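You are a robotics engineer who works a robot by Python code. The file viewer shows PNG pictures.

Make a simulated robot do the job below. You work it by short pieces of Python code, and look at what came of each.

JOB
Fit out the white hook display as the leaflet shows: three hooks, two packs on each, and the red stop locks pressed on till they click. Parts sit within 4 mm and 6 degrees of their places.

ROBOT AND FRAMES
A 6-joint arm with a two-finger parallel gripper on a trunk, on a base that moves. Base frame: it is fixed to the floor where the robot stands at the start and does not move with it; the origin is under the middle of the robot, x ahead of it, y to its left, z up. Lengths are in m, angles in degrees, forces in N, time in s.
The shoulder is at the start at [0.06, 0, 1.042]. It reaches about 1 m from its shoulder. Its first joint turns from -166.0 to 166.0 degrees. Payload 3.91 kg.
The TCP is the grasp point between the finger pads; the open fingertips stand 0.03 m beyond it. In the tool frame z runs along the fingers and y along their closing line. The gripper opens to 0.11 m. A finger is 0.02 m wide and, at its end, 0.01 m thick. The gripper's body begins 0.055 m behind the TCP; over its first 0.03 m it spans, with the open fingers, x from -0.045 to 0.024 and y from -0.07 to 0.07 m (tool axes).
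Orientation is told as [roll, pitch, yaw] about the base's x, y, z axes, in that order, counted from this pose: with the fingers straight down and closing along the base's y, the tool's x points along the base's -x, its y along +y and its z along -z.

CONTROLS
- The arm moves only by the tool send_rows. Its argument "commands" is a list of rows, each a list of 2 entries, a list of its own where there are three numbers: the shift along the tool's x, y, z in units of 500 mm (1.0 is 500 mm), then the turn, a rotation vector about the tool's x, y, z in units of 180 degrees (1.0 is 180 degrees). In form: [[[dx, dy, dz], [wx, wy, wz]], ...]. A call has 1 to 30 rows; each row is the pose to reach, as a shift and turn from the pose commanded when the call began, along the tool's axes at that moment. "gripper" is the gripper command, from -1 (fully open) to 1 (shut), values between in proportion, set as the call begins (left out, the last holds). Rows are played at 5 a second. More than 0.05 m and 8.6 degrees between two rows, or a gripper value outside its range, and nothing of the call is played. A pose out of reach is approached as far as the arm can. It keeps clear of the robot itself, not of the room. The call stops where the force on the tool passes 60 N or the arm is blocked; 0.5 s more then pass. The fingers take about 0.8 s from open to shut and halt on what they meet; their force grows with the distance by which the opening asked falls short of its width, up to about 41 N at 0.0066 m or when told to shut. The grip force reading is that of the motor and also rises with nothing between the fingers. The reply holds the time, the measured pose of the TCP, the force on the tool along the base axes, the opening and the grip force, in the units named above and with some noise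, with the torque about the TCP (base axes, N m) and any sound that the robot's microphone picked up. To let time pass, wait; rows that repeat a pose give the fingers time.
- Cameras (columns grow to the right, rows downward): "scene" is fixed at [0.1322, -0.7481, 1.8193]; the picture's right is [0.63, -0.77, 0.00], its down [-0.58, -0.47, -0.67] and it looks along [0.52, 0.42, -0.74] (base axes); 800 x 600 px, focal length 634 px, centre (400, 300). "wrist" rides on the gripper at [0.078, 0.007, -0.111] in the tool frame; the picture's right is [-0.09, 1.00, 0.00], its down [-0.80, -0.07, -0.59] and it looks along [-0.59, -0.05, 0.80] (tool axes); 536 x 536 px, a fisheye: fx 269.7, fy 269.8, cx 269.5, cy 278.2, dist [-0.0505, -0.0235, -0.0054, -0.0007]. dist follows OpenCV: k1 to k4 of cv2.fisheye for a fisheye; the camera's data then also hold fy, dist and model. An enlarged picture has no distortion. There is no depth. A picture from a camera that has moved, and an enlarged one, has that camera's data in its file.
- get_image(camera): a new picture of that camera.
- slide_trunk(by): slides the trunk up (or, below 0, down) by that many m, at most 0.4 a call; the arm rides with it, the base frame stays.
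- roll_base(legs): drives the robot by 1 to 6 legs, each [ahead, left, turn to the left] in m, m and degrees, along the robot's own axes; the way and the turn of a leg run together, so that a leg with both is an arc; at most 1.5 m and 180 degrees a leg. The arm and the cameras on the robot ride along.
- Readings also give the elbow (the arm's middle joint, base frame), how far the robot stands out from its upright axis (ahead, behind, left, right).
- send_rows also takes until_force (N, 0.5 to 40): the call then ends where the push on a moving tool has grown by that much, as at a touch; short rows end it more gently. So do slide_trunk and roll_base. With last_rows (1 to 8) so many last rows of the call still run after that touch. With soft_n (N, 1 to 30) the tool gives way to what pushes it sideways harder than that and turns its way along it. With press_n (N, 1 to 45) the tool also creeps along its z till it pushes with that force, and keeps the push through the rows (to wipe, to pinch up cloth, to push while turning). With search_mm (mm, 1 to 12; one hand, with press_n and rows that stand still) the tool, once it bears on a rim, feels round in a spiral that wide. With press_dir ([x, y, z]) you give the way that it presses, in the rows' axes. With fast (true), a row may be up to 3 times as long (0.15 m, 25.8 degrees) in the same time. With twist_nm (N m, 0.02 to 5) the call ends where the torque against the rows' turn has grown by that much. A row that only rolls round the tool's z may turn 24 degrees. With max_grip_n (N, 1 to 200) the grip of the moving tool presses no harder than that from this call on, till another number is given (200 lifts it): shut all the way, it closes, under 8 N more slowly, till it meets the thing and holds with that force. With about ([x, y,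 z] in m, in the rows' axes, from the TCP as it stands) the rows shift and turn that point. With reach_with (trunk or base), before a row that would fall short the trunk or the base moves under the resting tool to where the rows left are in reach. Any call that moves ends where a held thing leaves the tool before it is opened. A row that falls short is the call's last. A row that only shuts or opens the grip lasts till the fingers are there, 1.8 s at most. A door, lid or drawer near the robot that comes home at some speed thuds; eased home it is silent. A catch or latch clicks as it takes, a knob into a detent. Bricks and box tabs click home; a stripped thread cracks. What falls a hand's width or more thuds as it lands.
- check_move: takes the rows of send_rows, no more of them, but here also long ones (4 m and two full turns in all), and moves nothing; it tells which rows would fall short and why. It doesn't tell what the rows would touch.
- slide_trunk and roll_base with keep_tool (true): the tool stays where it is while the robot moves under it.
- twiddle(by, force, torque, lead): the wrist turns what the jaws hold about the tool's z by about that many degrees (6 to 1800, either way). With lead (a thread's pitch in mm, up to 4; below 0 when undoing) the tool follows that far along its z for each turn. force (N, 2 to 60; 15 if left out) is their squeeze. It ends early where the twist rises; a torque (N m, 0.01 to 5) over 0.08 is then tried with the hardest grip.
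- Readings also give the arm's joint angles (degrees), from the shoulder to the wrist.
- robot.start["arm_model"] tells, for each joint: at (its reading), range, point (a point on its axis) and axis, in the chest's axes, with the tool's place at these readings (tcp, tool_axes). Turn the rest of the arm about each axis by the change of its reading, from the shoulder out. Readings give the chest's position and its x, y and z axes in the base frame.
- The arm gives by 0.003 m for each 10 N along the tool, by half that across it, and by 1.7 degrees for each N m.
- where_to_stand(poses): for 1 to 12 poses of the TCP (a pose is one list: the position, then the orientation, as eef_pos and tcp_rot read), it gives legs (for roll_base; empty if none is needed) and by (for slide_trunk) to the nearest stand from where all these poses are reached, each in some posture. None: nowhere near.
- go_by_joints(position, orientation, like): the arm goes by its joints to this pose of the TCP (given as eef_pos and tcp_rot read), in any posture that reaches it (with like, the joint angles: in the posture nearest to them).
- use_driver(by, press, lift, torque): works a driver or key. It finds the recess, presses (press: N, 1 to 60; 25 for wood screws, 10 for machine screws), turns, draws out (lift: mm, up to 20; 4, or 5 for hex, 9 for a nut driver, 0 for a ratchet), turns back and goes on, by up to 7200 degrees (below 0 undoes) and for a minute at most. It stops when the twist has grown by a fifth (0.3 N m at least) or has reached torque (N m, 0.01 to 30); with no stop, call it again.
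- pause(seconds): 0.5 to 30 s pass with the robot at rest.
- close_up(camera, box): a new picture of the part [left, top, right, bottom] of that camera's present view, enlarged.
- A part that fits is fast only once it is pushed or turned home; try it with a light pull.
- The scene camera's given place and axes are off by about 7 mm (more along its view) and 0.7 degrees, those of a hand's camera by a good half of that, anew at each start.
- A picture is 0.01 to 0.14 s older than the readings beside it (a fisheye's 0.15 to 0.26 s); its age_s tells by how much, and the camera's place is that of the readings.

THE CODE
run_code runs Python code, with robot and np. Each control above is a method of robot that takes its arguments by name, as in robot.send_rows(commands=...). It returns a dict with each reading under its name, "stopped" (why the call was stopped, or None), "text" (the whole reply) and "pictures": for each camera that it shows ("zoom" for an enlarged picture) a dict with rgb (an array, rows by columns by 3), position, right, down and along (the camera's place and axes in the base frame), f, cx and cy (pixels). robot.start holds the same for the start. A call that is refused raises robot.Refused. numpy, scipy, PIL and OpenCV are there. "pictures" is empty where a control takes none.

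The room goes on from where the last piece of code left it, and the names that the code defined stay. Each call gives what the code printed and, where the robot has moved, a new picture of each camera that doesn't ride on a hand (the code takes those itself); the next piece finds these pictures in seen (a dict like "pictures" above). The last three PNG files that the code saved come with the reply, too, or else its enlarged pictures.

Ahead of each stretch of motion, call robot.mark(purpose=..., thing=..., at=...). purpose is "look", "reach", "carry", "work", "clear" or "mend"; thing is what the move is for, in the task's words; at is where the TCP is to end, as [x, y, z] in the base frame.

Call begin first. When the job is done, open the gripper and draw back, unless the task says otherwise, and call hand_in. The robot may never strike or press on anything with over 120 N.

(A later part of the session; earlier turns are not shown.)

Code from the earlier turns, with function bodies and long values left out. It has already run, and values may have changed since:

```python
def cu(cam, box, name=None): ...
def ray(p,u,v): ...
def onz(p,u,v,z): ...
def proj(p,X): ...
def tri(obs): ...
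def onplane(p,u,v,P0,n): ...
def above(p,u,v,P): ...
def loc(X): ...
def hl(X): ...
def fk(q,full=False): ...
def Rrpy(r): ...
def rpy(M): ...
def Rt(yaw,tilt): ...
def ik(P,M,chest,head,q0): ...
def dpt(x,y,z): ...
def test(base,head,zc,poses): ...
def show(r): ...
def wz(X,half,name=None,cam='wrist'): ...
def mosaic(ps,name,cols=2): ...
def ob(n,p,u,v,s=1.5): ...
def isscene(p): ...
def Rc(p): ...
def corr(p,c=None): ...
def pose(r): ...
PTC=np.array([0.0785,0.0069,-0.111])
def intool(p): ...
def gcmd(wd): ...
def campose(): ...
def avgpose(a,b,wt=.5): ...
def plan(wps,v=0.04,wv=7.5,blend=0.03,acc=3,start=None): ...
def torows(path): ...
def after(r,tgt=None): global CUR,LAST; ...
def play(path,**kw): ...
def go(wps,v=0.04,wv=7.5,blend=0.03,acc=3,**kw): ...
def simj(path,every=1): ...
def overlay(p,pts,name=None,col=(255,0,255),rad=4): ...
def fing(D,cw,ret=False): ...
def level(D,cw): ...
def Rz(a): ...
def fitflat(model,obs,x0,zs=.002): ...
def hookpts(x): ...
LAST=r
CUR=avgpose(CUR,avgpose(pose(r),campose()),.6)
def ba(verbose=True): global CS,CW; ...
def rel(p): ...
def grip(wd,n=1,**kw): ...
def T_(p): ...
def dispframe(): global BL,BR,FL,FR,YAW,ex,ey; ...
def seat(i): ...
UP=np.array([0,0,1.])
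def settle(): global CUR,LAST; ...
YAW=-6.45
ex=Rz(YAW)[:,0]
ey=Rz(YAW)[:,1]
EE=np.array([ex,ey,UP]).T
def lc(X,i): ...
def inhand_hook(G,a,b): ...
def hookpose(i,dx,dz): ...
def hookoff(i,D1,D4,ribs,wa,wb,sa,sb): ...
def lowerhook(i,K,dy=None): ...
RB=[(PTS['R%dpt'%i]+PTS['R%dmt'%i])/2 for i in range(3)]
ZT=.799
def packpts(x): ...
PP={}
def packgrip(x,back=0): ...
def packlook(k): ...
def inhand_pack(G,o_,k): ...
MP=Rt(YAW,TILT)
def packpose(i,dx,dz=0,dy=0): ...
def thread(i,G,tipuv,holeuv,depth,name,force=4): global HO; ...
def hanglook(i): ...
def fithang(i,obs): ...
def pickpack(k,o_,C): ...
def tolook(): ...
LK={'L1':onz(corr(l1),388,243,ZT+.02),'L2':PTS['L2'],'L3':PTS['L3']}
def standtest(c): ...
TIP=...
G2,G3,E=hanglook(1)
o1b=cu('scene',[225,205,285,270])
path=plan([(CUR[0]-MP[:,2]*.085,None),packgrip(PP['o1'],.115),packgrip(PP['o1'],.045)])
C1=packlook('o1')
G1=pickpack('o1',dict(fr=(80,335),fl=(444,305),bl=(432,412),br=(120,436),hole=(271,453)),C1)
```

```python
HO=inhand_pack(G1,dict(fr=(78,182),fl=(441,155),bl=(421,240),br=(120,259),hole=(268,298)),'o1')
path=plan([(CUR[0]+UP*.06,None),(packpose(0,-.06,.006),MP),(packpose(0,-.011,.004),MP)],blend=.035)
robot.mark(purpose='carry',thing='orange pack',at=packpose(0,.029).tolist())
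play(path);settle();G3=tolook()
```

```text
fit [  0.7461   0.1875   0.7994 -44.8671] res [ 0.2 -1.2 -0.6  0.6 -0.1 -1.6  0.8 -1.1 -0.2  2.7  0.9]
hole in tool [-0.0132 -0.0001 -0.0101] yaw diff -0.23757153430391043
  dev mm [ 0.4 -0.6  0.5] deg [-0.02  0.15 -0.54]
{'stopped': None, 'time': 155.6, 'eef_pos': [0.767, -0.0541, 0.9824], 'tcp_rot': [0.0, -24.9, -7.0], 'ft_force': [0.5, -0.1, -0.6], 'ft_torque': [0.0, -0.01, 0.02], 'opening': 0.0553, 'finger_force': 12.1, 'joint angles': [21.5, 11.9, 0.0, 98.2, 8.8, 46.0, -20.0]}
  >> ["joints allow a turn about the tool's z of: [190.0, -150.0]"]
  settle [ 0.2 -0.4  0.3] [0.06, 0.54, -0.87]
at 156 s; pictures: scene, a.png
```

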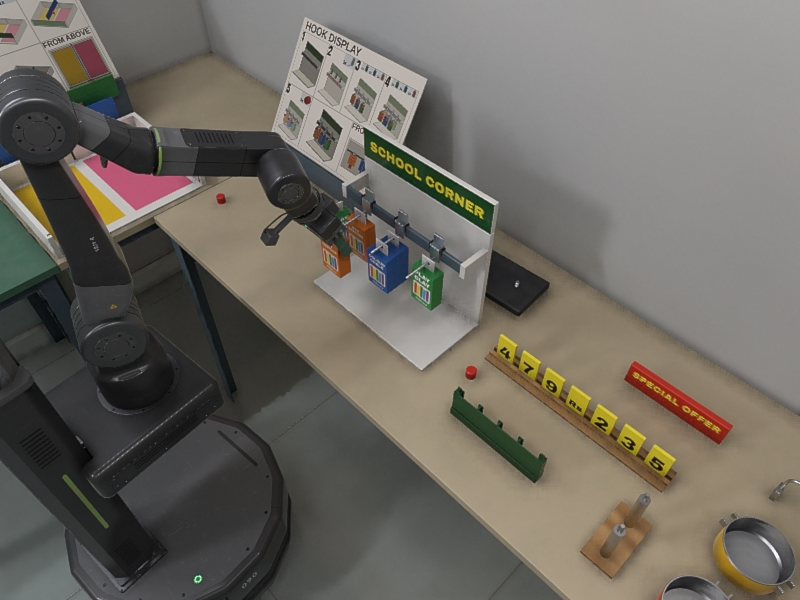

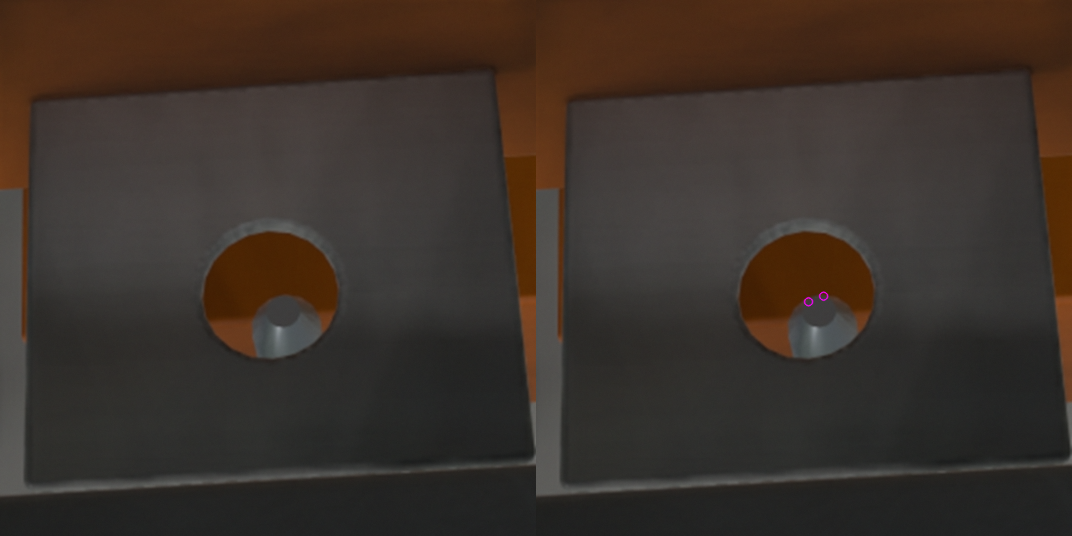

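```python
r=thread(0,G3,(284,311),(271,294),.029,'orange pack')
G2,G3,E=hanglook(0)
path=plan([(CUR[0]-MP[:,2]*.085,None),([.80,.065,1.04],Rt(-50,25)),packgrip(PP['g1'],.115),packgrip(PP['g1'],.045)]);simj(path,4)
```

```text
hole corr [-0.  -0.  -0.5] tip corr [-0.  -0.3  1.1] tip-hole [10.6  0.2 -2.7]
  dev mm [-1.1  1.4  0.9] deg [ 0.03 -0.45 -0.03]
{'stopped': None, 'time': 158.5, 'eef_pos': [0.8048, -0.0564, 0.9801], 'tcp_rot': [0.1, -25.5, -6.5], 'ft_force': [-0.1, -1.0, -0.6], 'ft_torque': [0.0, 0.01, -0.02], 'opening': 0.0553, 'finger_force': 11.7, 'joint angles': [19.9, 16.4, 0.0, 93.7, 8.5, 45.5, -18.8]}
  >> ["joints allow a turn about the tool's z of: [190.0, -150.0]"]
0 [ 0.803 -0.056  0.984] [ 20.  16.   0.  94.   8.  46. -19.] 1 0.0
4 [ 0.776 -0.028  1.052] [15.  7.  0. 93. -0. 55.  0.] 13 0.0
8 [0.796 0.05  1.042] [ -4.   9.   0.  97. -21.  59.  56.] 13 0.0
12 [0.849 0.089 1.021] [-11.  21.   0.  87. -26.  71.  92.] 7 0.0
16 [0.909 0.119 0.998] [-12.  35.   0.  69. -23.  86. 117.] 6 0.0
20 [0.911 0.096 0.93 ] [-10.  40.   0.  73. -23.  79. 122.] 1 0.0
max step 15
at 159 s; pictures: scene, a.png, b.png
```

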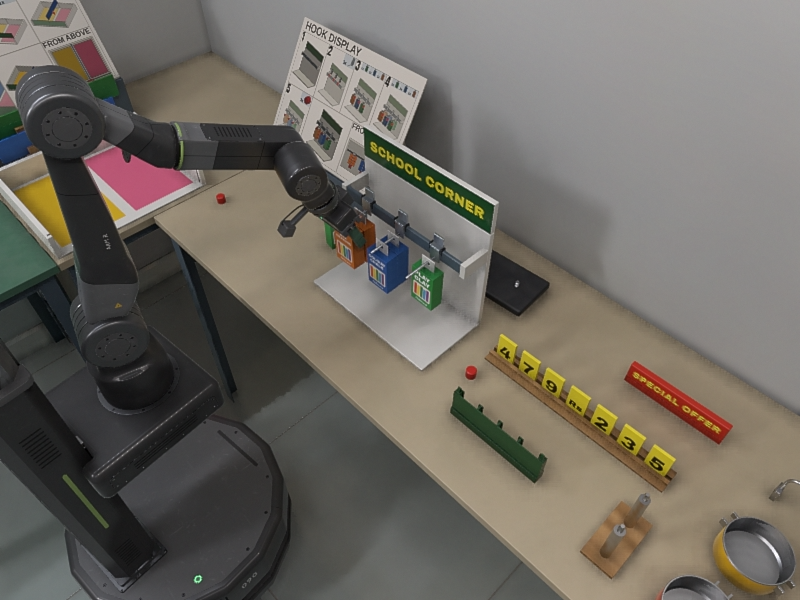

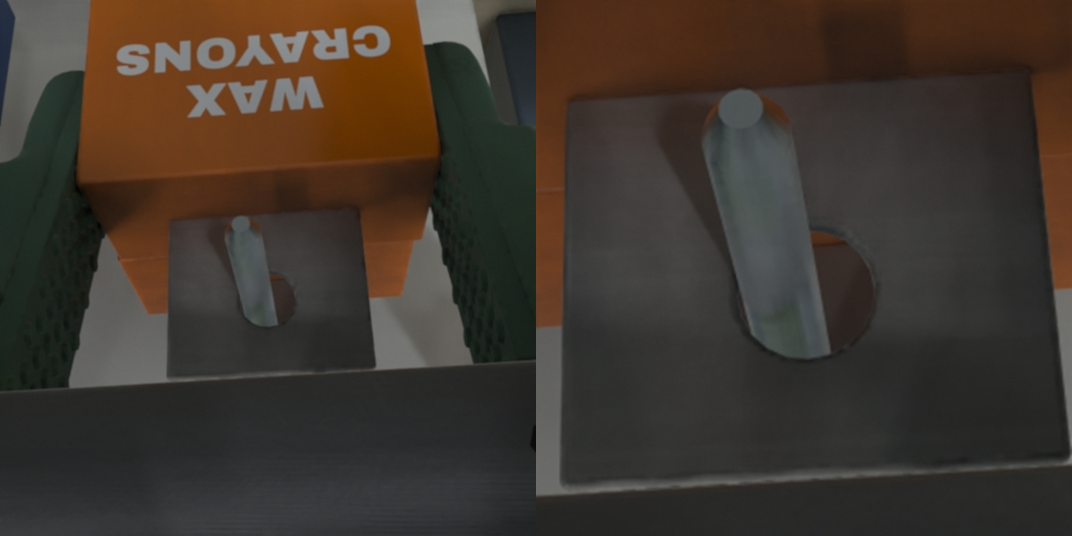

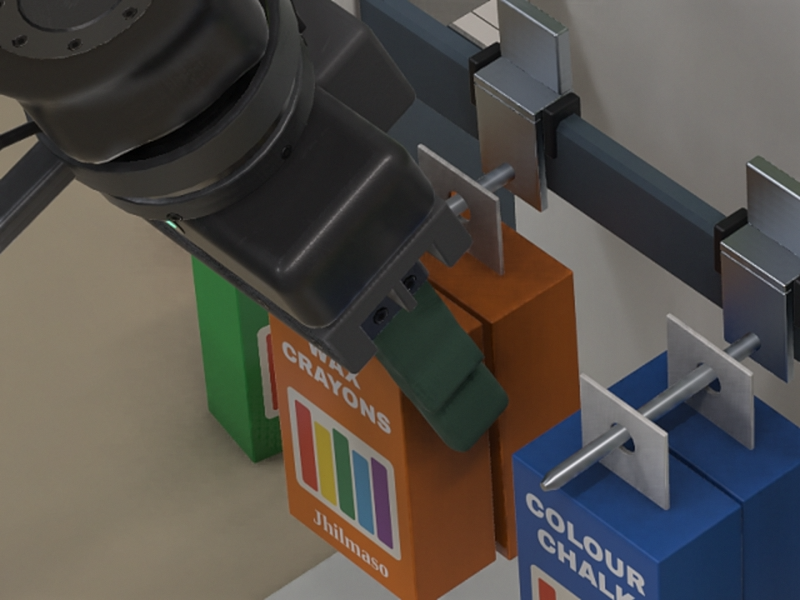

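```python
go([(CUR[0]+ex*.0014-ey*.001-UP*.0003,MP)],v=.001,acc=1)
robot.mark(purpose='clear',thing='orange pack',at=(CUR[0]-MP[:,2]*.08).tolist())
grip(.074)
robot.mark(purpose='reach',thing='green pack',at=packgrip(PP['g1'])[0].tolist())
go([(CUR[0]-MP[:,2]*.085,None),([.80,.065,1.04],Rt(-50,25)),packgrip(PP['g1'],.115),packgrip(PP['g1'],.045)])
C1=packlook('g1')
E2=wz(RB[0]-ex*.05-UP*.06,46,'b.png',cam='scene')
```

```text
dev mm [-0.8 -0.3 -1.4] deg [ 0.04  0.22 -0.03]
{'stopped': None, 'time': 159.4, 'eef_pos': [0.8068, -0.059, 0.9775], 'tcp_rot': [0.0, -24.8, -6.4], 'ft_force': [0.0, 0.3, 0.2], 'ft_torque': [-0.04, 0.02, 0.02], 'opening': 0.0553, 'finger_force': 12.1, 'joint angles': [20.0, 16.8, 0.0, 93.2, 8.3, 46.2, -18.8]}
  >> ["joints allow a turn about the tool's z of: [190.0, -150.0]"]
  dev mm [ 0.   0.4 -0.7] deg [-0.31 -0.2   0.01]
{'stopped': None, 'time': 160.1, 'eef_pos': [0.8071, -0.0589, 0.9773], 'tcp_rot': [-0.3, -25.2, -6.3], 'ft_force': [0.5, 0.6, -0.2], 'ft_torque': [-0.02, -0.02, -0.02], 'opening': 0.0741, 'finger_force': 0.0, 'joint angles': [19.9, 16.8, 0.0, 93.5, 8.0, 45.6, -18.6]}
  >> ['mean force: [-0.16, -0.29, -0.36]', "joints allow a turn about the tool's z of: [190.0, -150.0]"]
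  dev mm [-0.3  0.9 -0.1] deg [ 0.4  -0.07  0.41]
{'stopped': None, 'time': 164.9, 'eef_pos': [0.9114, 0.0961, 0.9307], 'tcp_rot': [-0.1, -24.6, -106.3], 'ft_force': [0.0, -0.1, 0.4], 'ft_torque': [0.0, -0.01, 0.01], 'opening': 0.0741, 'finger_force': 0.0, 'joint angles': [-9.7, 39.6, 0.0, 73.3, -22.5, 79.0, 121.9]}
  >> ["joints allow a turn about the tool's z of: [50.0, -290.0]"]
at 165 s; pictures: scene, a.png, b.png
```

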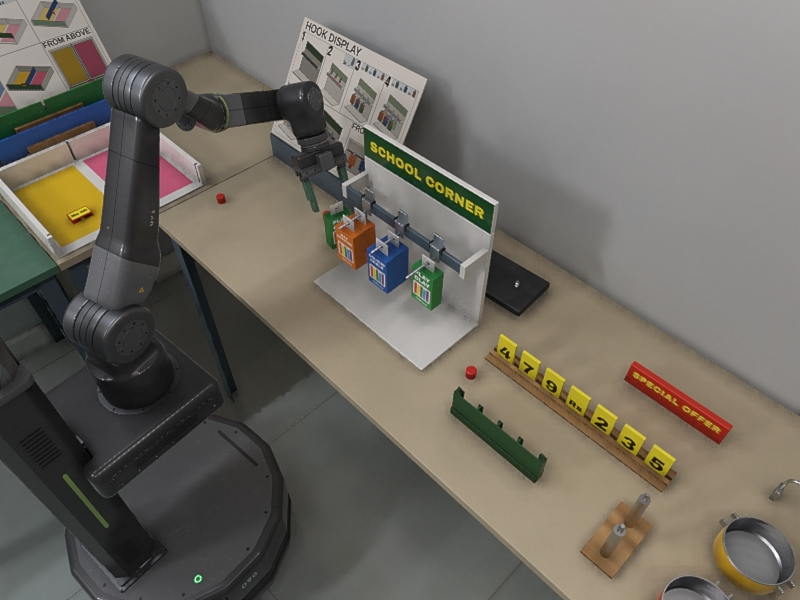

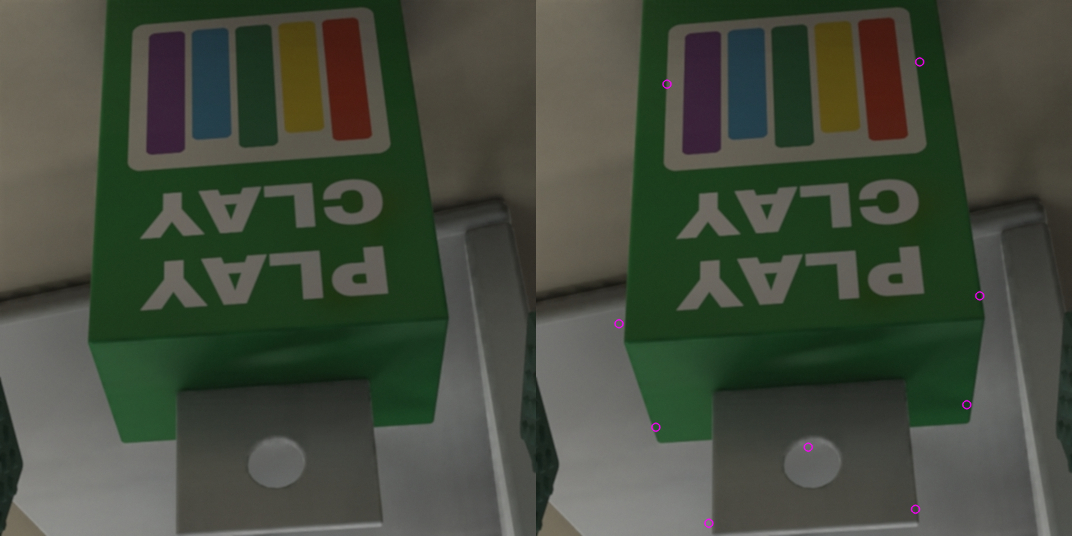

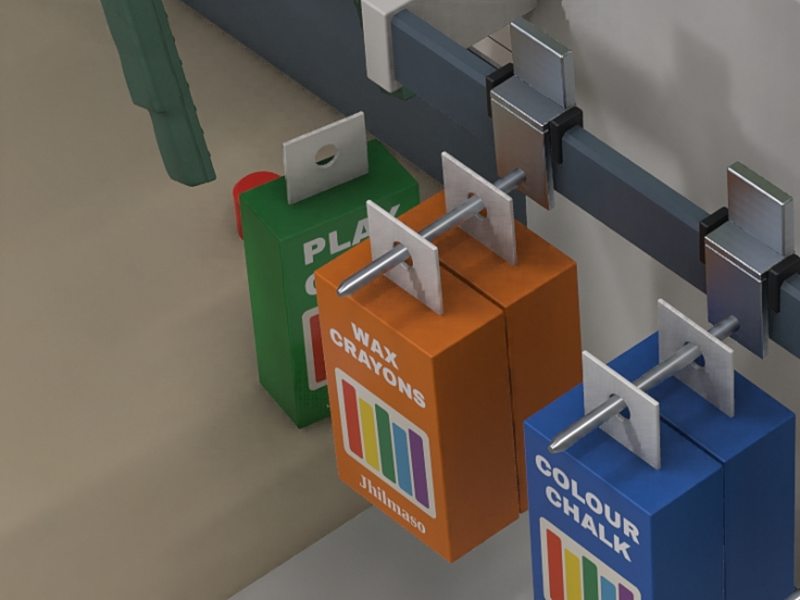

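```python
G1=pickpack('g1',dict(fr=(88,343),fl=(449,317),bl=(434,422),br=(122,443),hole=(277,461)),C1)
```

```text
fit [   0.9027    0.0664    0.7998 -107.275 ] res [ 3.4 -1.5 -3.2 -0.6 -2.8 -1.4  3.1 -1.9 -0.4  2.4  3.8]
  dev mm [-0.6  0.2 -0. ] deg [-0.02 -0.02 -0.05]
{'stopped': None, 'time': 166.7, 'eef_pos': [0.904, 0.0734, 0.8899], 'tcp_rot': [0.0, -25.0, -107.3], 'ft_force': [0.8, 0.6, -0.6], 'ft_torque': [-0.02, 0.01, 0.03], 'opening': 0.0741, 'finger_force': 0.1, 'joint angles': [-7.4, 41.6, 0.0, 77.4, -23.8, 73.0, 123.5]}
  >> ["joints allow a turn about the tool's z of: [40.0, -290.0]"]
  dev mm [-0.1  0.3  1. ] deg [0.05 0.08 0.01]
{'stopped': None, 'time': 169.0, 'eef_pos': [0.9041, 0.0731, 0.8904], 'tcp_rot': [-0.1, -25.0, -107.3], 'ft_force': [-0.5, 1.5, 2.3], 'ft_torque': [0.04, 0.06, 0.0], 'opening': 0.0551, 'finger_force': 11.9, 'joint angles': [-7.3, 41.7, 0.0, 77.2, -23.7, 73.3, 123.3]}
  >> ['mean force: [-0.34, -0.16, 0.72]', "joints allow a turn about the tool's z of: [40.0, -290.0]"]
at 169 s; pictures: scene, a.png
```

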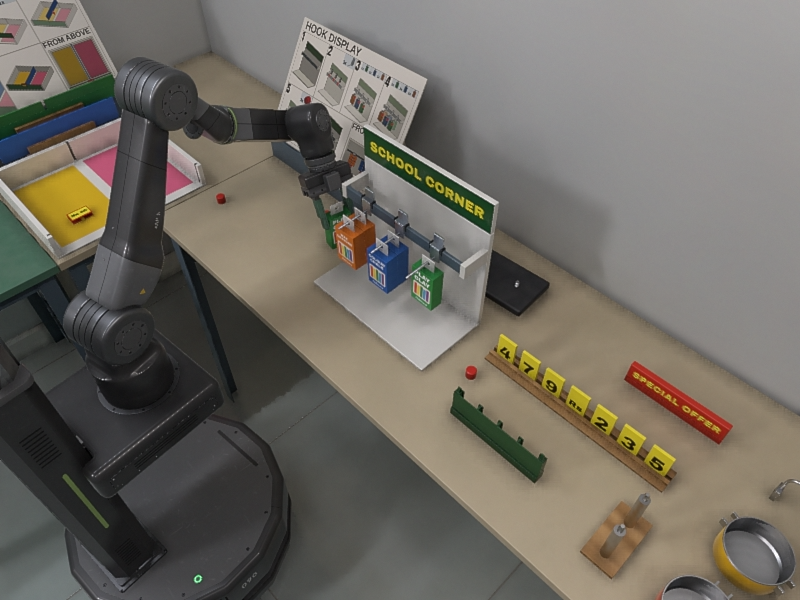

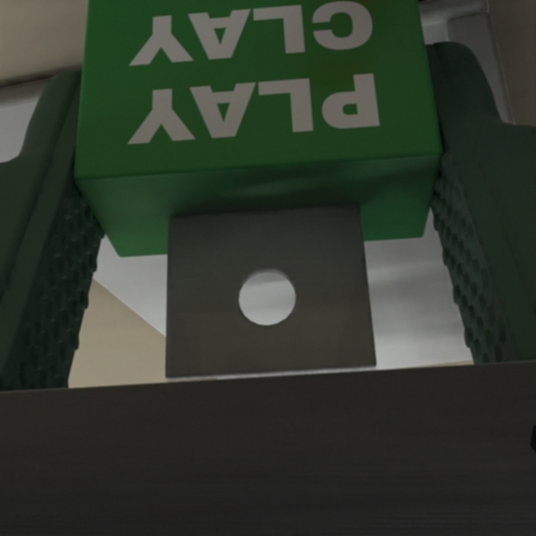

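```python
HO=inhand_pack(G1,dict(fr=(75,179),fl=(442,153),bl=(423,237),br=(119,257),hole=(267,296)),'g1')
path=plan([(CUR[0]+UP*.055+ey*.015,None),([.755,.075,.98],Rt(-55,25)),([.705,-.08,.985],Rt(-15,25)),(packpose(2,-.06,.006),MP),(packpose(2,-.011,.004),MP)],blend=.035)
simj(path,5)
robot.mark(purpose='carry',thing='green pack',at=packpose(2,.03).tolist())
play(path);settle();G3=tolook()
```

```text
fit [   0.9026    0.0679    0.7993 -107.3308] res [ 0.6 -0.8 -0.5 -0.9 -0.9 -0.8  0.5 -0.7  0.3  3.   0.6]
hole in tool [-0.0121 -0.0001 -0.0109] yaw diff -0.050855307757785795
0 [0.905 0.076 0.896] [ -8.  41.   0.  77. -24.  74. 123.] 1 0.0
5 [0.84  0.083 0.96 ] [-10.  26.   0.  91. -27.  68. 105.] 6 0.0
10 [0.745 0.045 0.981] [ -3.   6.   0. 110. -25.  49.  64.] 13 0.0
15 [ 0.704 -0.107  0.985] [ 33.   9.   0. 100.  11.  47. -26.] 15 0.0
20 [ 0.74  -0.241  0.981] [ 46.  25.   0.  79.  19.  57. -48.] 2 0.0
21 [ 0.746 -0.242  0.981] [ 45.  26.   0.  78.  19.  57. -47.] 1 0.0
max step 21
  dev mm [-1.2 -0.2  0.6] deg [ 0.16  0.19 -0.09]
{'stopped': None, 'time': 174.5, 'eef_pos': [0.7444, -0.2419, 0.9828], 'tcp_rot': [0.2, -24.8, -6.6], 'ft_force': [0.4, 0.4, 0.0], 'ft_torque': [-0.03, 0.02, -0.01], 'opening': 0.0551, 'finger_force': 12.1, 'joint angles': [45.1, 25.8, 0.0, 78.5, 18.5, 57.4, -46.8]}
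  >> ["joints allow a turn about the tool's z of: [220.0, -120.0]"]
  settle [-0.6 -0.2  0.2] [-0.15, 0.24, -0.63]
at 175 s; pictures: scene, a.png
```

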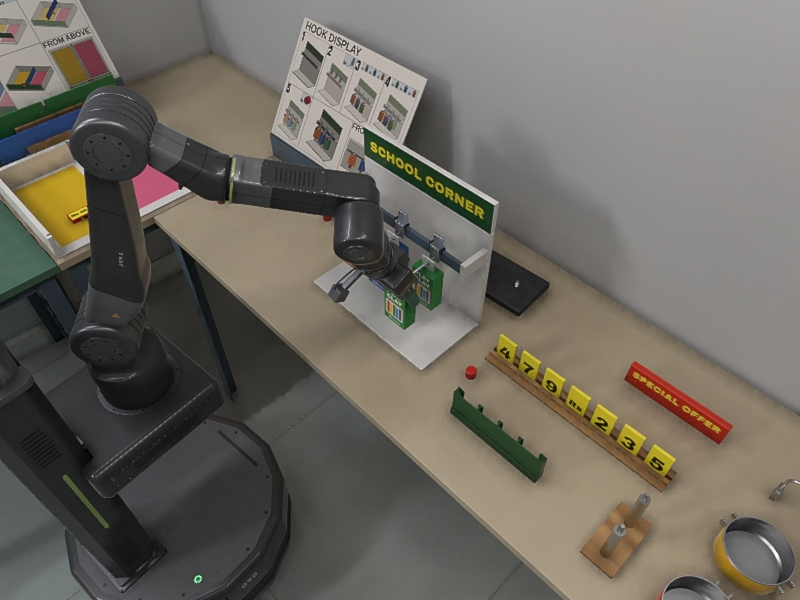

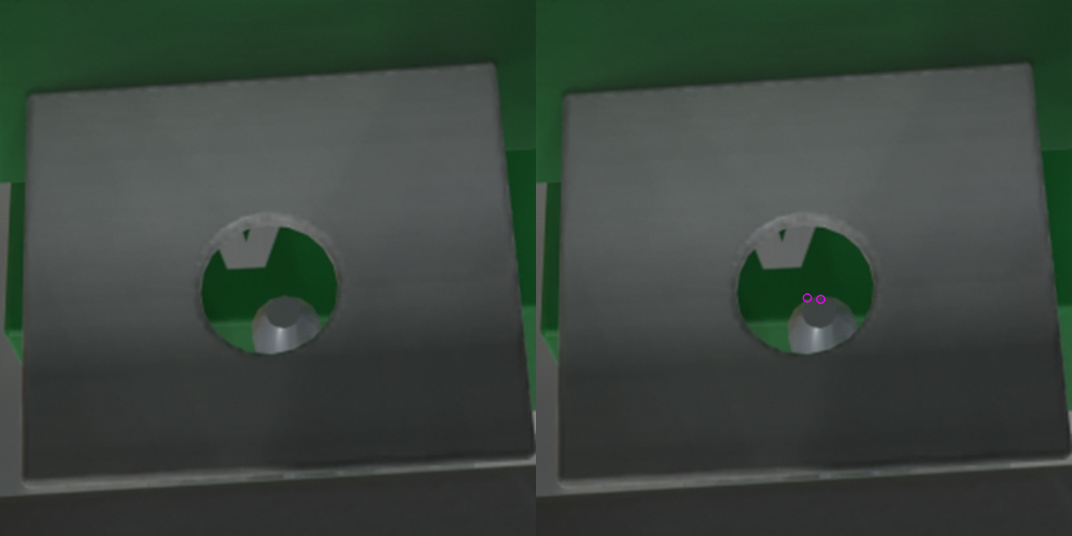

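```python
r=thread(2,G3,(284,312),(270,290),.0297,'green pack')
G2,G3,E=hanglook(2)
def boxpts(o,xr,yr,zr,st=.01):
    g=np.meshgrid(*[np.linspace(a,b,max(2,int((b-a)/st)+1)) for a,b in (xr,yr,zr)]);return o+np.stack([k.ravel() for k in g],1)@EE.T
OBST=np.vstack([boxpts(RB[1],(.0635,.076),(-.17,.17),(-.22,.105)),boxpts(RB[1],(0,.064),(-.17,-.158),(-.033,-.001)),boxpts(RB[1],(0,.064),(.158,.17),(-.033,-.001)),boxpts(RB[1],(0,.01),(-.17,.17),(-.03,0))]+[boxpts(RB[i],(-.085,0),(-.016,.016),(-.045,-.016)) for i in range(3)]+[boxpts(RB[i],(.007,.013),(-.012,.012),(0,.021)) for i in range(3)]+[boxpts(RB[i],(-.064,0),(-.028,.028),(-.137,-.047)) for i in range(3)])
def segd(a,b):
    t=np.clip((OBST-a)@(b-a)/((b-a)@(b-a)),0,1);return np.linalg.norm(OBST-a-t[:,None]*(b-a),axis=1).min()
def clear(q):
    c=np.array(LAST['chest position']);C=Rz(LAST['robot x, y, heading'][2]);P,M,pts=fk(q,True)
    q0=q.copy();q0[4]+=180;w2_=fk(q0,True)[2][5];fe=(pts[5]+w2_)/2
    W=lambda v:c+C@v
    return dict(fore=round(segd(W(pts[4]),W(fe))-.05,3),wrist=round(segd(W(pts[5]),W(P-M[:,2]*.1))-.058,3),cam=round(segd(W(P+M@[.085,.007,-.12]),W(P+M@[.04,0,-.15]))-.03,3),low=round(min(W(fe)[2],W(pts[5])[2])-.05-ZT,3))
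def simj(path,every=1):
    q=np.array(LAST['joint angles'],float);ch_=np.array(LAST['chest position']);hd=LAST['robot x, y, heading'][2];mx=0;mn={}
    for i,(p,m) in enumerate(path):
        q2,e=ik(p,m,ch_,hd,q);d=np.abs(q2-q).max();q=q2;mx=max(mx,d);cl=clear(q)
        for k in cl: mn[k]=float(min(mn.get(k,9),cl[k]))
        if i%every==0 or i==len(path)-1 or e>.002: print(i,np.round(p,3),np.round(q),round(d),round(e,3),cl['fore'])
    print('max step',round(mx),'min clear',mn)
for y,t in [(-30,0),(30,15),(0,20),(-90,-15),(-110,-15),(-90,-20),(-110,-20),(-135,-15)]:
    M=Rt(y,t);q,e=ik(np.r_[LK['L2'][:2],ZT+.005]-M[:,2]*.03,M,np.array(LAST['chest position']),-.8,[48,60,0,45,0,77,0]);print(y,t,np.round(q),round(e,3),{k:float(v) for k,v in clear(q).items()})
```

```text
hole corr [ 0.  -0.  -0.5] tip corr [ 0.  -0.1  1. ] tip-hole [11.8  0.3 -2.8]
  dev mm [ 0.  -0.7  0.2] deg [-0.15 -0.1  -0.14]
{'stopped': None, 'time': 177.7, 'eef_pos': [0.7877, -0.2472, 0.9782], 'tcp_rot': [-0.2, -25.1, -6.4], 'ft_force': [0.5, -0.3, -0.6], 'ft_torque': [-0.03, 0.03, -0.03], 'opening': 0.0551, 'finger_force': 12.1, 'joint angles': [42.0, 29.4, 0.0, 74.0, 17.2, 56.9, -43.1]}
  >> ["joints allow a turn about the tool's z of: [210.0, -130.0]"]
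-30 0 [ 47.  59.   0.  46.  -0.  75. -18.] 0.0 {'fore': -0.024, 'wrist': 0.026, 'cam': 0.065, 'low': 0.19}
30 15 [ 52.  59.   0.  46.  15.  74. -87.] 0.0 {'fore': 0.033, 'wrist': 0.068, 'cam': 0.136, 'low': 0.182}
0 20 [ 52.  54.   0.  56.  19.  60. -61.] 0.0 {'fore': 0.037, 'wrist': 0.069, 'cam': 0.121, 'low': 0.176}
-90 -15 [50. 67.  0. 29.  9. 95. 39.] 0.0 {'fore': 0.011, 'wrist': 0.066, 'cam': 0.022, 'low': 0.182}
-110 -15 [51. 64.  0. 34. 13. 90. 57.] 0.0 {'fore': 0.025, 'wrist': 0.07, 'cam': 0.015, 'low': 0.182}
-90 -20 [ 51.  70.   0.  23.  12. 102.  39.] 0.0 {'fore': 0.014, 'wrist': 0.079, 'cam': 0.029, 'low': 0.176}
-110 -20 [53. 67.  0. 30. 17. 95. 56.] 0.0 {'fore': 0.034, 'wrist': 0.083, 'cam': 0.027, 'low': 0.176}
-135 -15 [52. 61.  0. 41. 15. 80. 79.] 0.0 {'fore': 0.034, 'wrist': 0.071, 'cam': 0.018, 'low': 0.182}
at 178 s; pictures: scene, a.png, b.png
```

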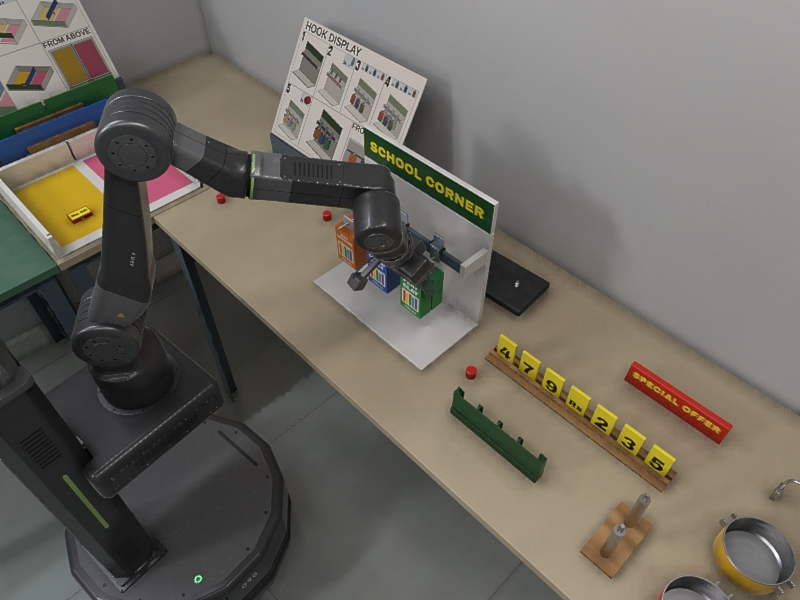

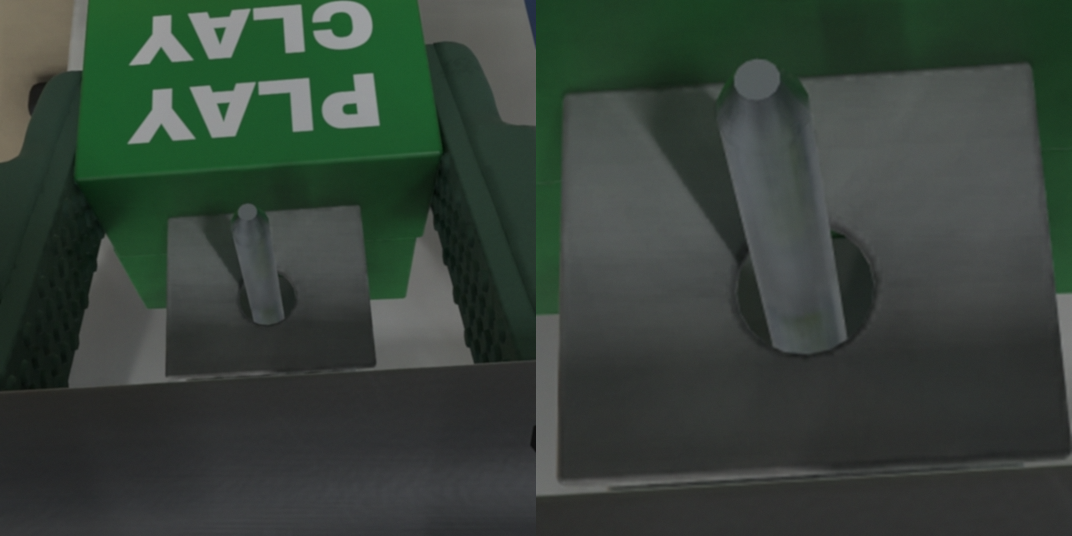

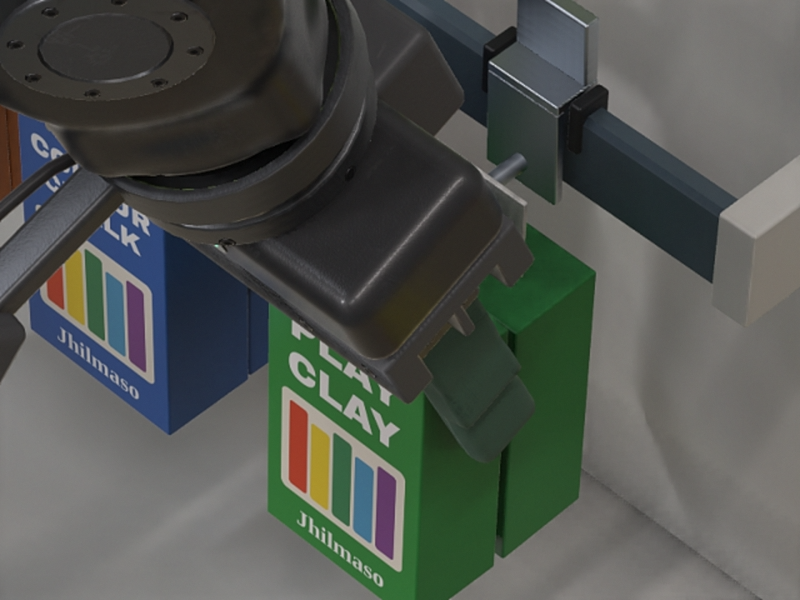

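```python
def lockgrip(c,yaw,t,up=0):
    M=Rt(yaw,t);tipz=ZT+.0035+.01*np.sin(np.radians(abs(t)))
    mid=np.r_[c[:2],ZT+.011];tip=mid+M[:,2]*(tipz-mid[2])/M[2,2]
    return tip-M[:,2]*.0296+UP*up,M
l2b=cu('scene',[455,358,487,386]);overlay(l2b,[LK['L2']],'c.png')
def pth(): return plan([(CUR[0]-MP[:,2]*.08,None),(lockgrip(LK['L2'],33,14,.15)[0]-ex*.025,Rt(33,14)),lockgrip(LK['L2'],33,14,.04)])
simj(pth(),3)
robot.mark(purpose='clear',thing='green pack',at=(CUR[0]-MP[:,2]*.08).tolist())
grip(.07)
robot.mark(purpose='reach',thing='red stop lock',at=lockgrip(LK['L2'],33,14)[0].tolist())
play(pth());settle()
def ring(c,ax,r,n=16):
    a=np.cross(ax,[.3,.9,.1]);a/=np.linalg.norm(a);b=np.cross(ax,a);return [c+r*(a*np.cos(t)+b*np.sin(t)) for t in np.linspace(0,2*np.pi,n,endpoint=False)]
def lockpts(m,ax): return ring(m,ax,.0111)+ring(m+ax*.018,ax,.0111)+ring(m+ax*.02,ax,.0091)+[m+ax*.02]
def locklook(k):
    m=np.r_[LK[k][:2],ZT];C=wz(m+UP*.01,32);mosaic([C,overlay(rel(C),lockpts(m,UP),col=(0,255,255),rad=2)],'a.png');return C
C1=locklook('L2')
E2=wz(RB[2]-ex*.05-UP*.06,46,'b.png',cam='scene')
```

```text
0 [ 0.784 -0.246  0.984] [ 42.  29.   0.  74.  17.  58. -43.] 1 0.0 0.127
3 [ 0.754 -0.254  1.044] [ 45.  25.   0.  69.  17.  68. -47.] 4 0.0 0.177
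6 [ 0.754 -0.33   1.012] [ 51.  38.   0.  54.  17.  80. -69.] 7 0.0 0.136
9 [ 0.758 -0.395  0.964] [ 53.  51.   0.  39.  14.  89. -86.] 4 0.0 0.096
12 [ 0.777 -0.398  0.88 ] [ 52.  56.   0.  42.  14.  80. -88.] 2 0.0 0.053
13 [ 0.779 -0.398  0.874] [ 51.  57.   0.  43.  14.  80. -88.] 1 0.0 0.049
max step 8 min clear {'fore': 0.049, 'wrist': 0.011, 'cam': 0.08, 'low': 0.224}
  dev mm [ 0.6 -0.1  0.2] deg [-0.08  0.    0.37]
{'stopped': None, 'time': 178.3, 'eef_pos': [0.7875, -0.2473, 0.9784], 'tcp_rot': [-0.2, -25.0, -6.1], 'ft_force': [0.8, -0.5, -0.3], 'ft_torque': [0.01, 0.01, -0.02], 'opening': 0.07, 'finger_force': 0.1, 'joint angles': [42.1, 29.5, 0.0, 73.8, 17.4, 57.3, -43.8]}
  >> ['mean force: [-0.04, -0.39, -0.6]', "joints allow a turn about the tool's z of: [210.0, -130.0]"]
  dev mm [1.  1.4 1.2] deg [-0.15  0.06  0.06]
{'stopped': None, 'time': 181.7, 'eef_pos': [0.78, -0.3966, 0.8752], 'tcp_rot': [0.0, -13.9, 33.1], 'ft_force': [0.5, -0.8, 0.1], 'ft_torque': [0.02, 0.01, 0.02], 'opening': 0.07, 'finger_force': 0.1, 'joint angles': [51.5, 56.4, 0.0, 42.7, 14.0, 79.9, -87.7]}
  >> ["joints allow a turn about the tool's z of: [260.0, -80.0]"]
  settle [0.7 0.6 0.5] [0.21, -0.23, -0.42]
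at 182 s; pictures: scene, c.png, a.png, b.png
```

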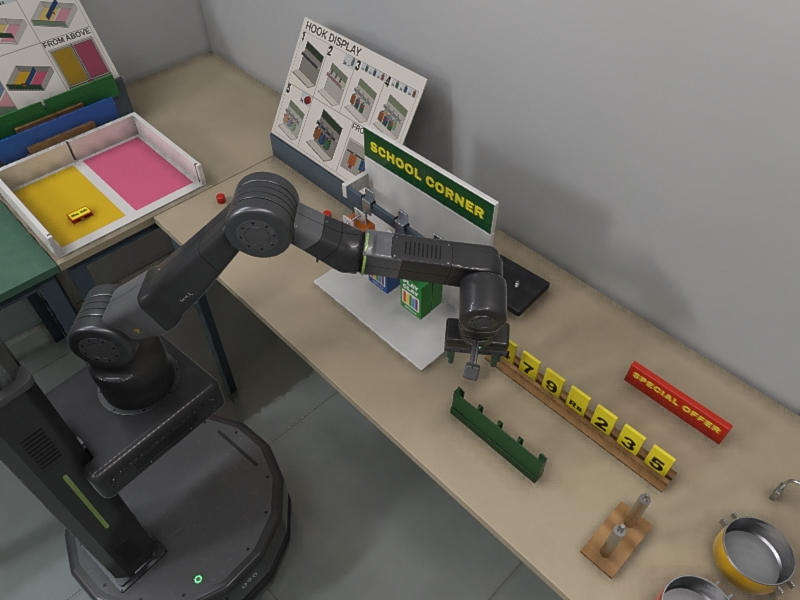

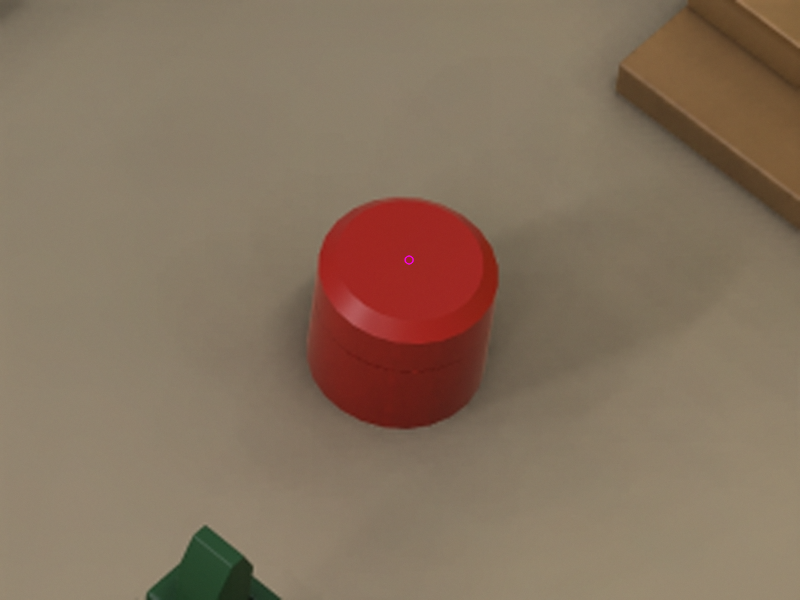

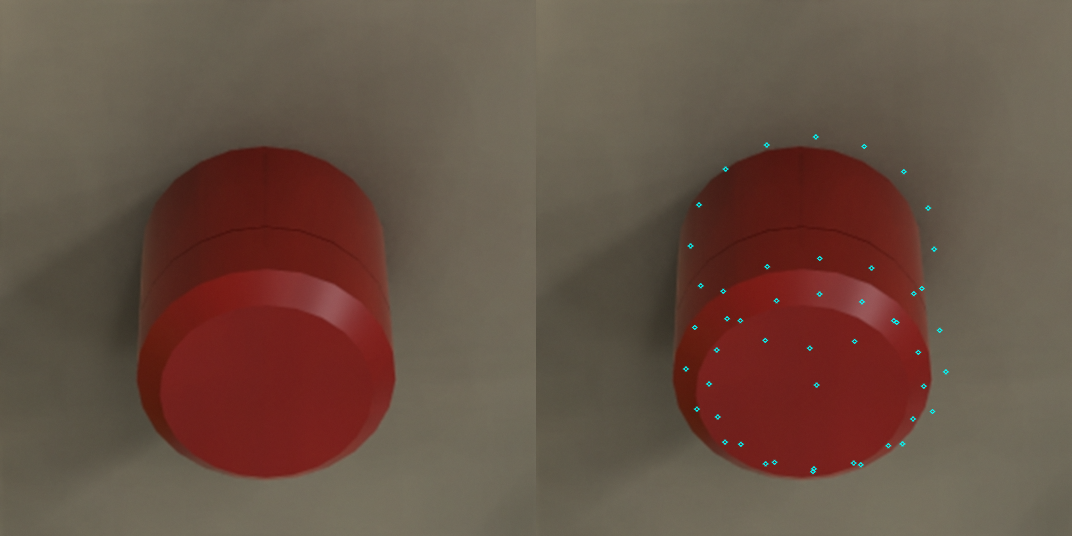

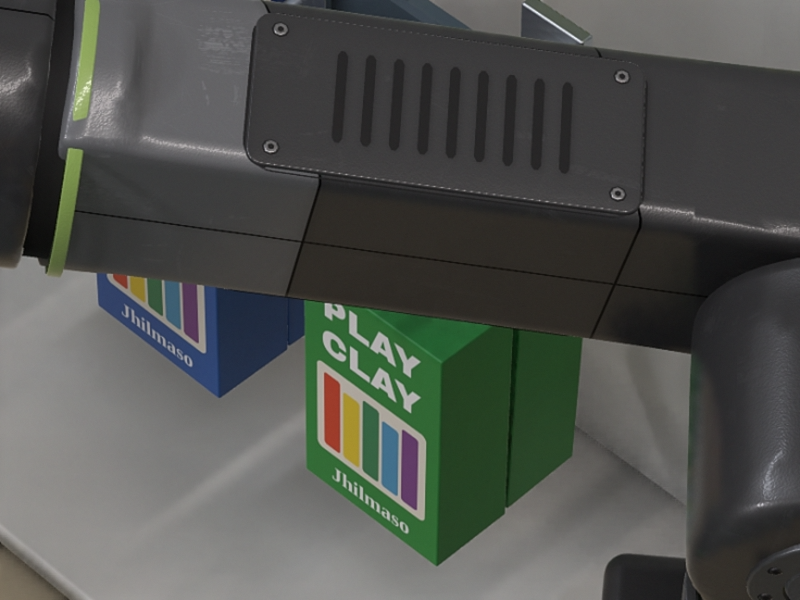

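```python
def picklock(k,C,uv,yaw,t):
    c=onz(corr(rel(C)),*uv,ZT+.02);print(c,c-LK[k]);LK[k]=c
    go([lockgrip(c,yaw,t,.02),lockgrip(c,yaw,t)],v=.012,gripper=gcmd(.042),max_grip_n=200)
    grip(0)
    m=np.r_[c[:2],ZT];G=cu('wrist',[234,208,310,284]);mosaic([G,overlay(rel(G),lockpts(m,UP),col=(0,255,255),rad=2)],'a.png');return G
G1=picklock('L2',C1,(266,394),33,14)
```

```text
[ 0.7852 -0.3951  0.819 ] [ 0.0014 -0.0006  0.    ]
  dev mm [-0.4 -0.3 -0.5] deg [-0.12  0.01 -0.08]
{'stopped': None, 'time': 183.9, 'eef_pos': [0.7806, -0.3994, 0.8336], 'tcp_rot': [-0.1, -13.9, 32.9], 'ft_force': [-0.1, 0.3, -1.1], 'ft_torque': [0.0, -0.05, 0.02], 'opening': 0.0422, 'finger_force': 0.1, 'joint angles': [51.6, 59.0, 0.0, 44.4, 14.3, 75.7, -88.8]}
  >> ["joints allow a turn about the tool's z of: [260.0, -80.0]"]
  dev mm [-0.1 -0.7 -0.9] deg [ 0.47 -0.19  0.04]
{'stopped': None, 'time': 184.9, 'eef_pos': [0.7808, -0.3998, 0.8333], 'tcp_rot': [0.3, -14.4, 33.0], 'ft_force': [0.4, -0.5, 0.4], 'ft_torque': [-0.02, -0.01, -0.01], 'opening': 0.0206, 'finger_force': 41.0, 'joint angles': [51.8, 59.2, 0.0, 44.0, 14.7, 76.2, -89.0]}
  >> ['mean force: [0.02, -0.14, 0.27]', "joints allow a turn about the tool's z of: [260.0, -80.0]"]
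at 185 s; pictures: scene, a.png
```

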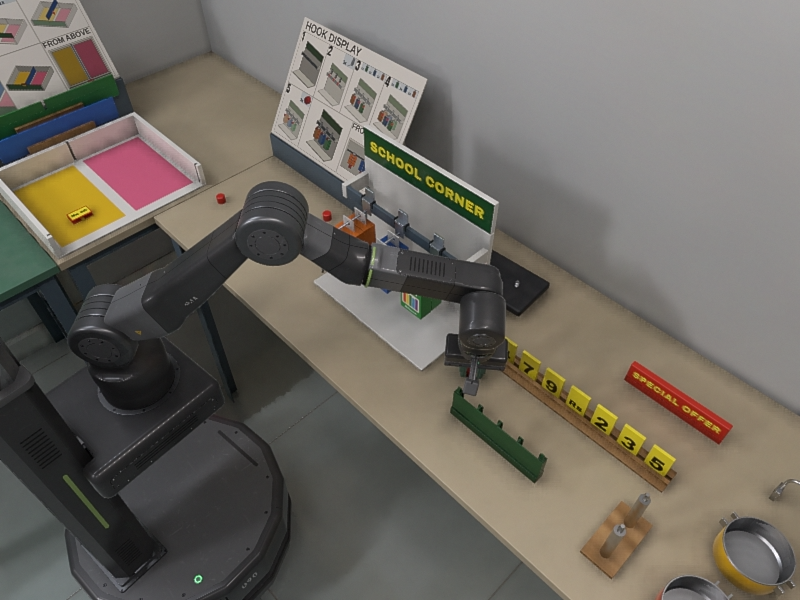

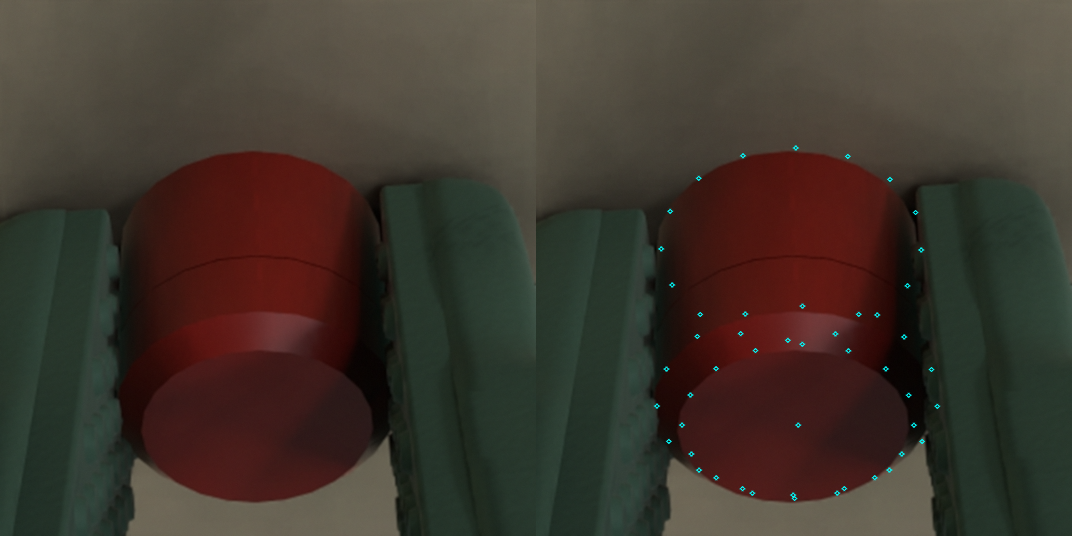

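```python
def inhand_lock(G,uv):
    global LM,LA,ML
    c=onz(corr(rel(G)),*uv,ZT+.02);LM=CUR[1].T@(c-UP*.02-CUR[0]);LA=CUR[1].T@-UP;print('mouth in tool',LM,'axis',LA);LM[1]=0;LA[1]=0;LA/=np.linalg.norm(LA)
    ML=Rt(YAW,92.3+np.degrees(np.arctan2(LA[0],LA[2])))
PD=ex*np.cos(np.radians(2.3))+UP*np.sin(np.radians(2.3))
def lockpose(i,d,dz=0): return TIP[i]+PD*d+UP*dz-ML@LM,ML
inhand_lock(G1,(257,429));print(ML@LA,PD)
path=plan([(CUR[0]+UP*.13-ex*.03,None),lockpose(2,-.055,.004),lockpose(2,-.016)])
simj(path,2);print(robot.check_move(commands=torows(path))['text'])
print(min((p+m@PTC)[2] for p,m in path))
```

```text
mouth in tool [ 0.0016 -0.0002  0.0346] axis [ 0.2448 -0.0017  0.9696]
[ 0.9929 -0.1122  0.0401] [ 0.9929 -0.1122  0.0401]
0 [ 0.779 -0.399  0.839] [ 52.  59.   0.  44.  15.  76. -89.] 1 0.0 0.031
2 [ 0.767 -0.397  0.89 ] [ 52.  55.   0.  43.  14.  81. -88.] 3 0.0 0.066
4 [ 0.75  -0.393  0.957] [ 54.  50.   0.  42.  16.  87. -88.] 2 0.0 0.106
6 [ 0.739 -0.371  0.966] [ 58.  44.   0.  51.  28.  80. -91.] 7 0.0 0.156
8 [ 0.728 -0.347  0.97 ] [ 62.  39.   0.  61.  43.  73. -98.] 8 0.0 0.172
10 [ 0.717 -0.323  0.973] [  66.   36.    0.   70.   59.   70. -107.] 8 0.0 0.185
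12 [ 0.706 -0.299  0.976] [  71.   35.    0.   79.   75.   71. -118.] 8 0.0 0.2
14 [ 0.695 -0.275  0.98 ] [  74.   35.    0.   88.   91.   76. -129.] 8 0.0 0.216
16 [ 0.684 -0.251  0.983] [  77.   37.    0.   96.  105.   84. -138.] 7 0.0 0.232
18 [ 0.689 -0.235  0.985] [  75.   41.    0.  101.  116.   91. -144.] 4 0.0 0.227
20 [ 0.714 -0.238  0.983] [  72.   41.    0.   99.  118.   89. -145.] 1 0.0 0.202
max step 8 min clear {'fore': 0.031, 'wrist': 0.061, 'cam': 0.124, 'low': 0.076}
every row is in reach
0.8765125714021467
at 185 s; pictures: scene
```

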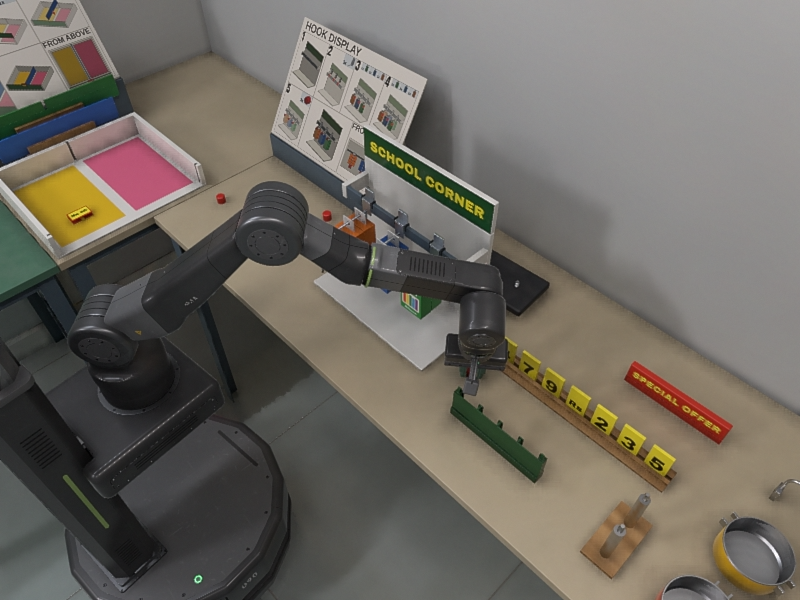

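```python
robot.mark(purpose='carry',thing='red stop lock',at=lockpose(2,0)[0].tolist())
play(path);settle()
def prelook(i):
    m=CUR[0]+CUR[1]@LM;pts=lockpts(m,-CUR[1]@LA)+[TIP[i]]
    D1=cu('wrist',[230,198,314,282]);mosaic([D1,overlay(rel(D1),pts,col=(0,255,255),rad=2)],'a.png')
    D4=wz(TIP[i]-ex*.008,17,'b.png',cam='scene');overlay(D4,pts,'c.png',col=(0,255,255),rad=2);return D1,D4
D1,D4=prelook(2)
```

```text
dev mm [-1.3  1.6 -0.7] deg [-0.22  0.    0.03]
{'stopped': None, 'time': 189.6, 'eef_pos': [0.7139, -0.2374, 0.9833], 'tcp_rot': [-179.2, -73.5, 172.8], 'ft_force': [0.3, 0.5, 0.0], 'ft_torque': [-0.03, 0.0, 0.02], 'opening': 0.0206, 'finger_force': 41.2, 'joint angles': [72.2, 41.5, 0.0, 99.2, 118.3, 88.8, -144.8]}
  >> ["joints allow a turn about the tool's z of: [310.0, -20.0]"]
  settle [-0.6  0.8 -0.4] [-0.17, -0.23, -0.2]
at 190 s; pictures: scene, a.png, b.png, c.png
```

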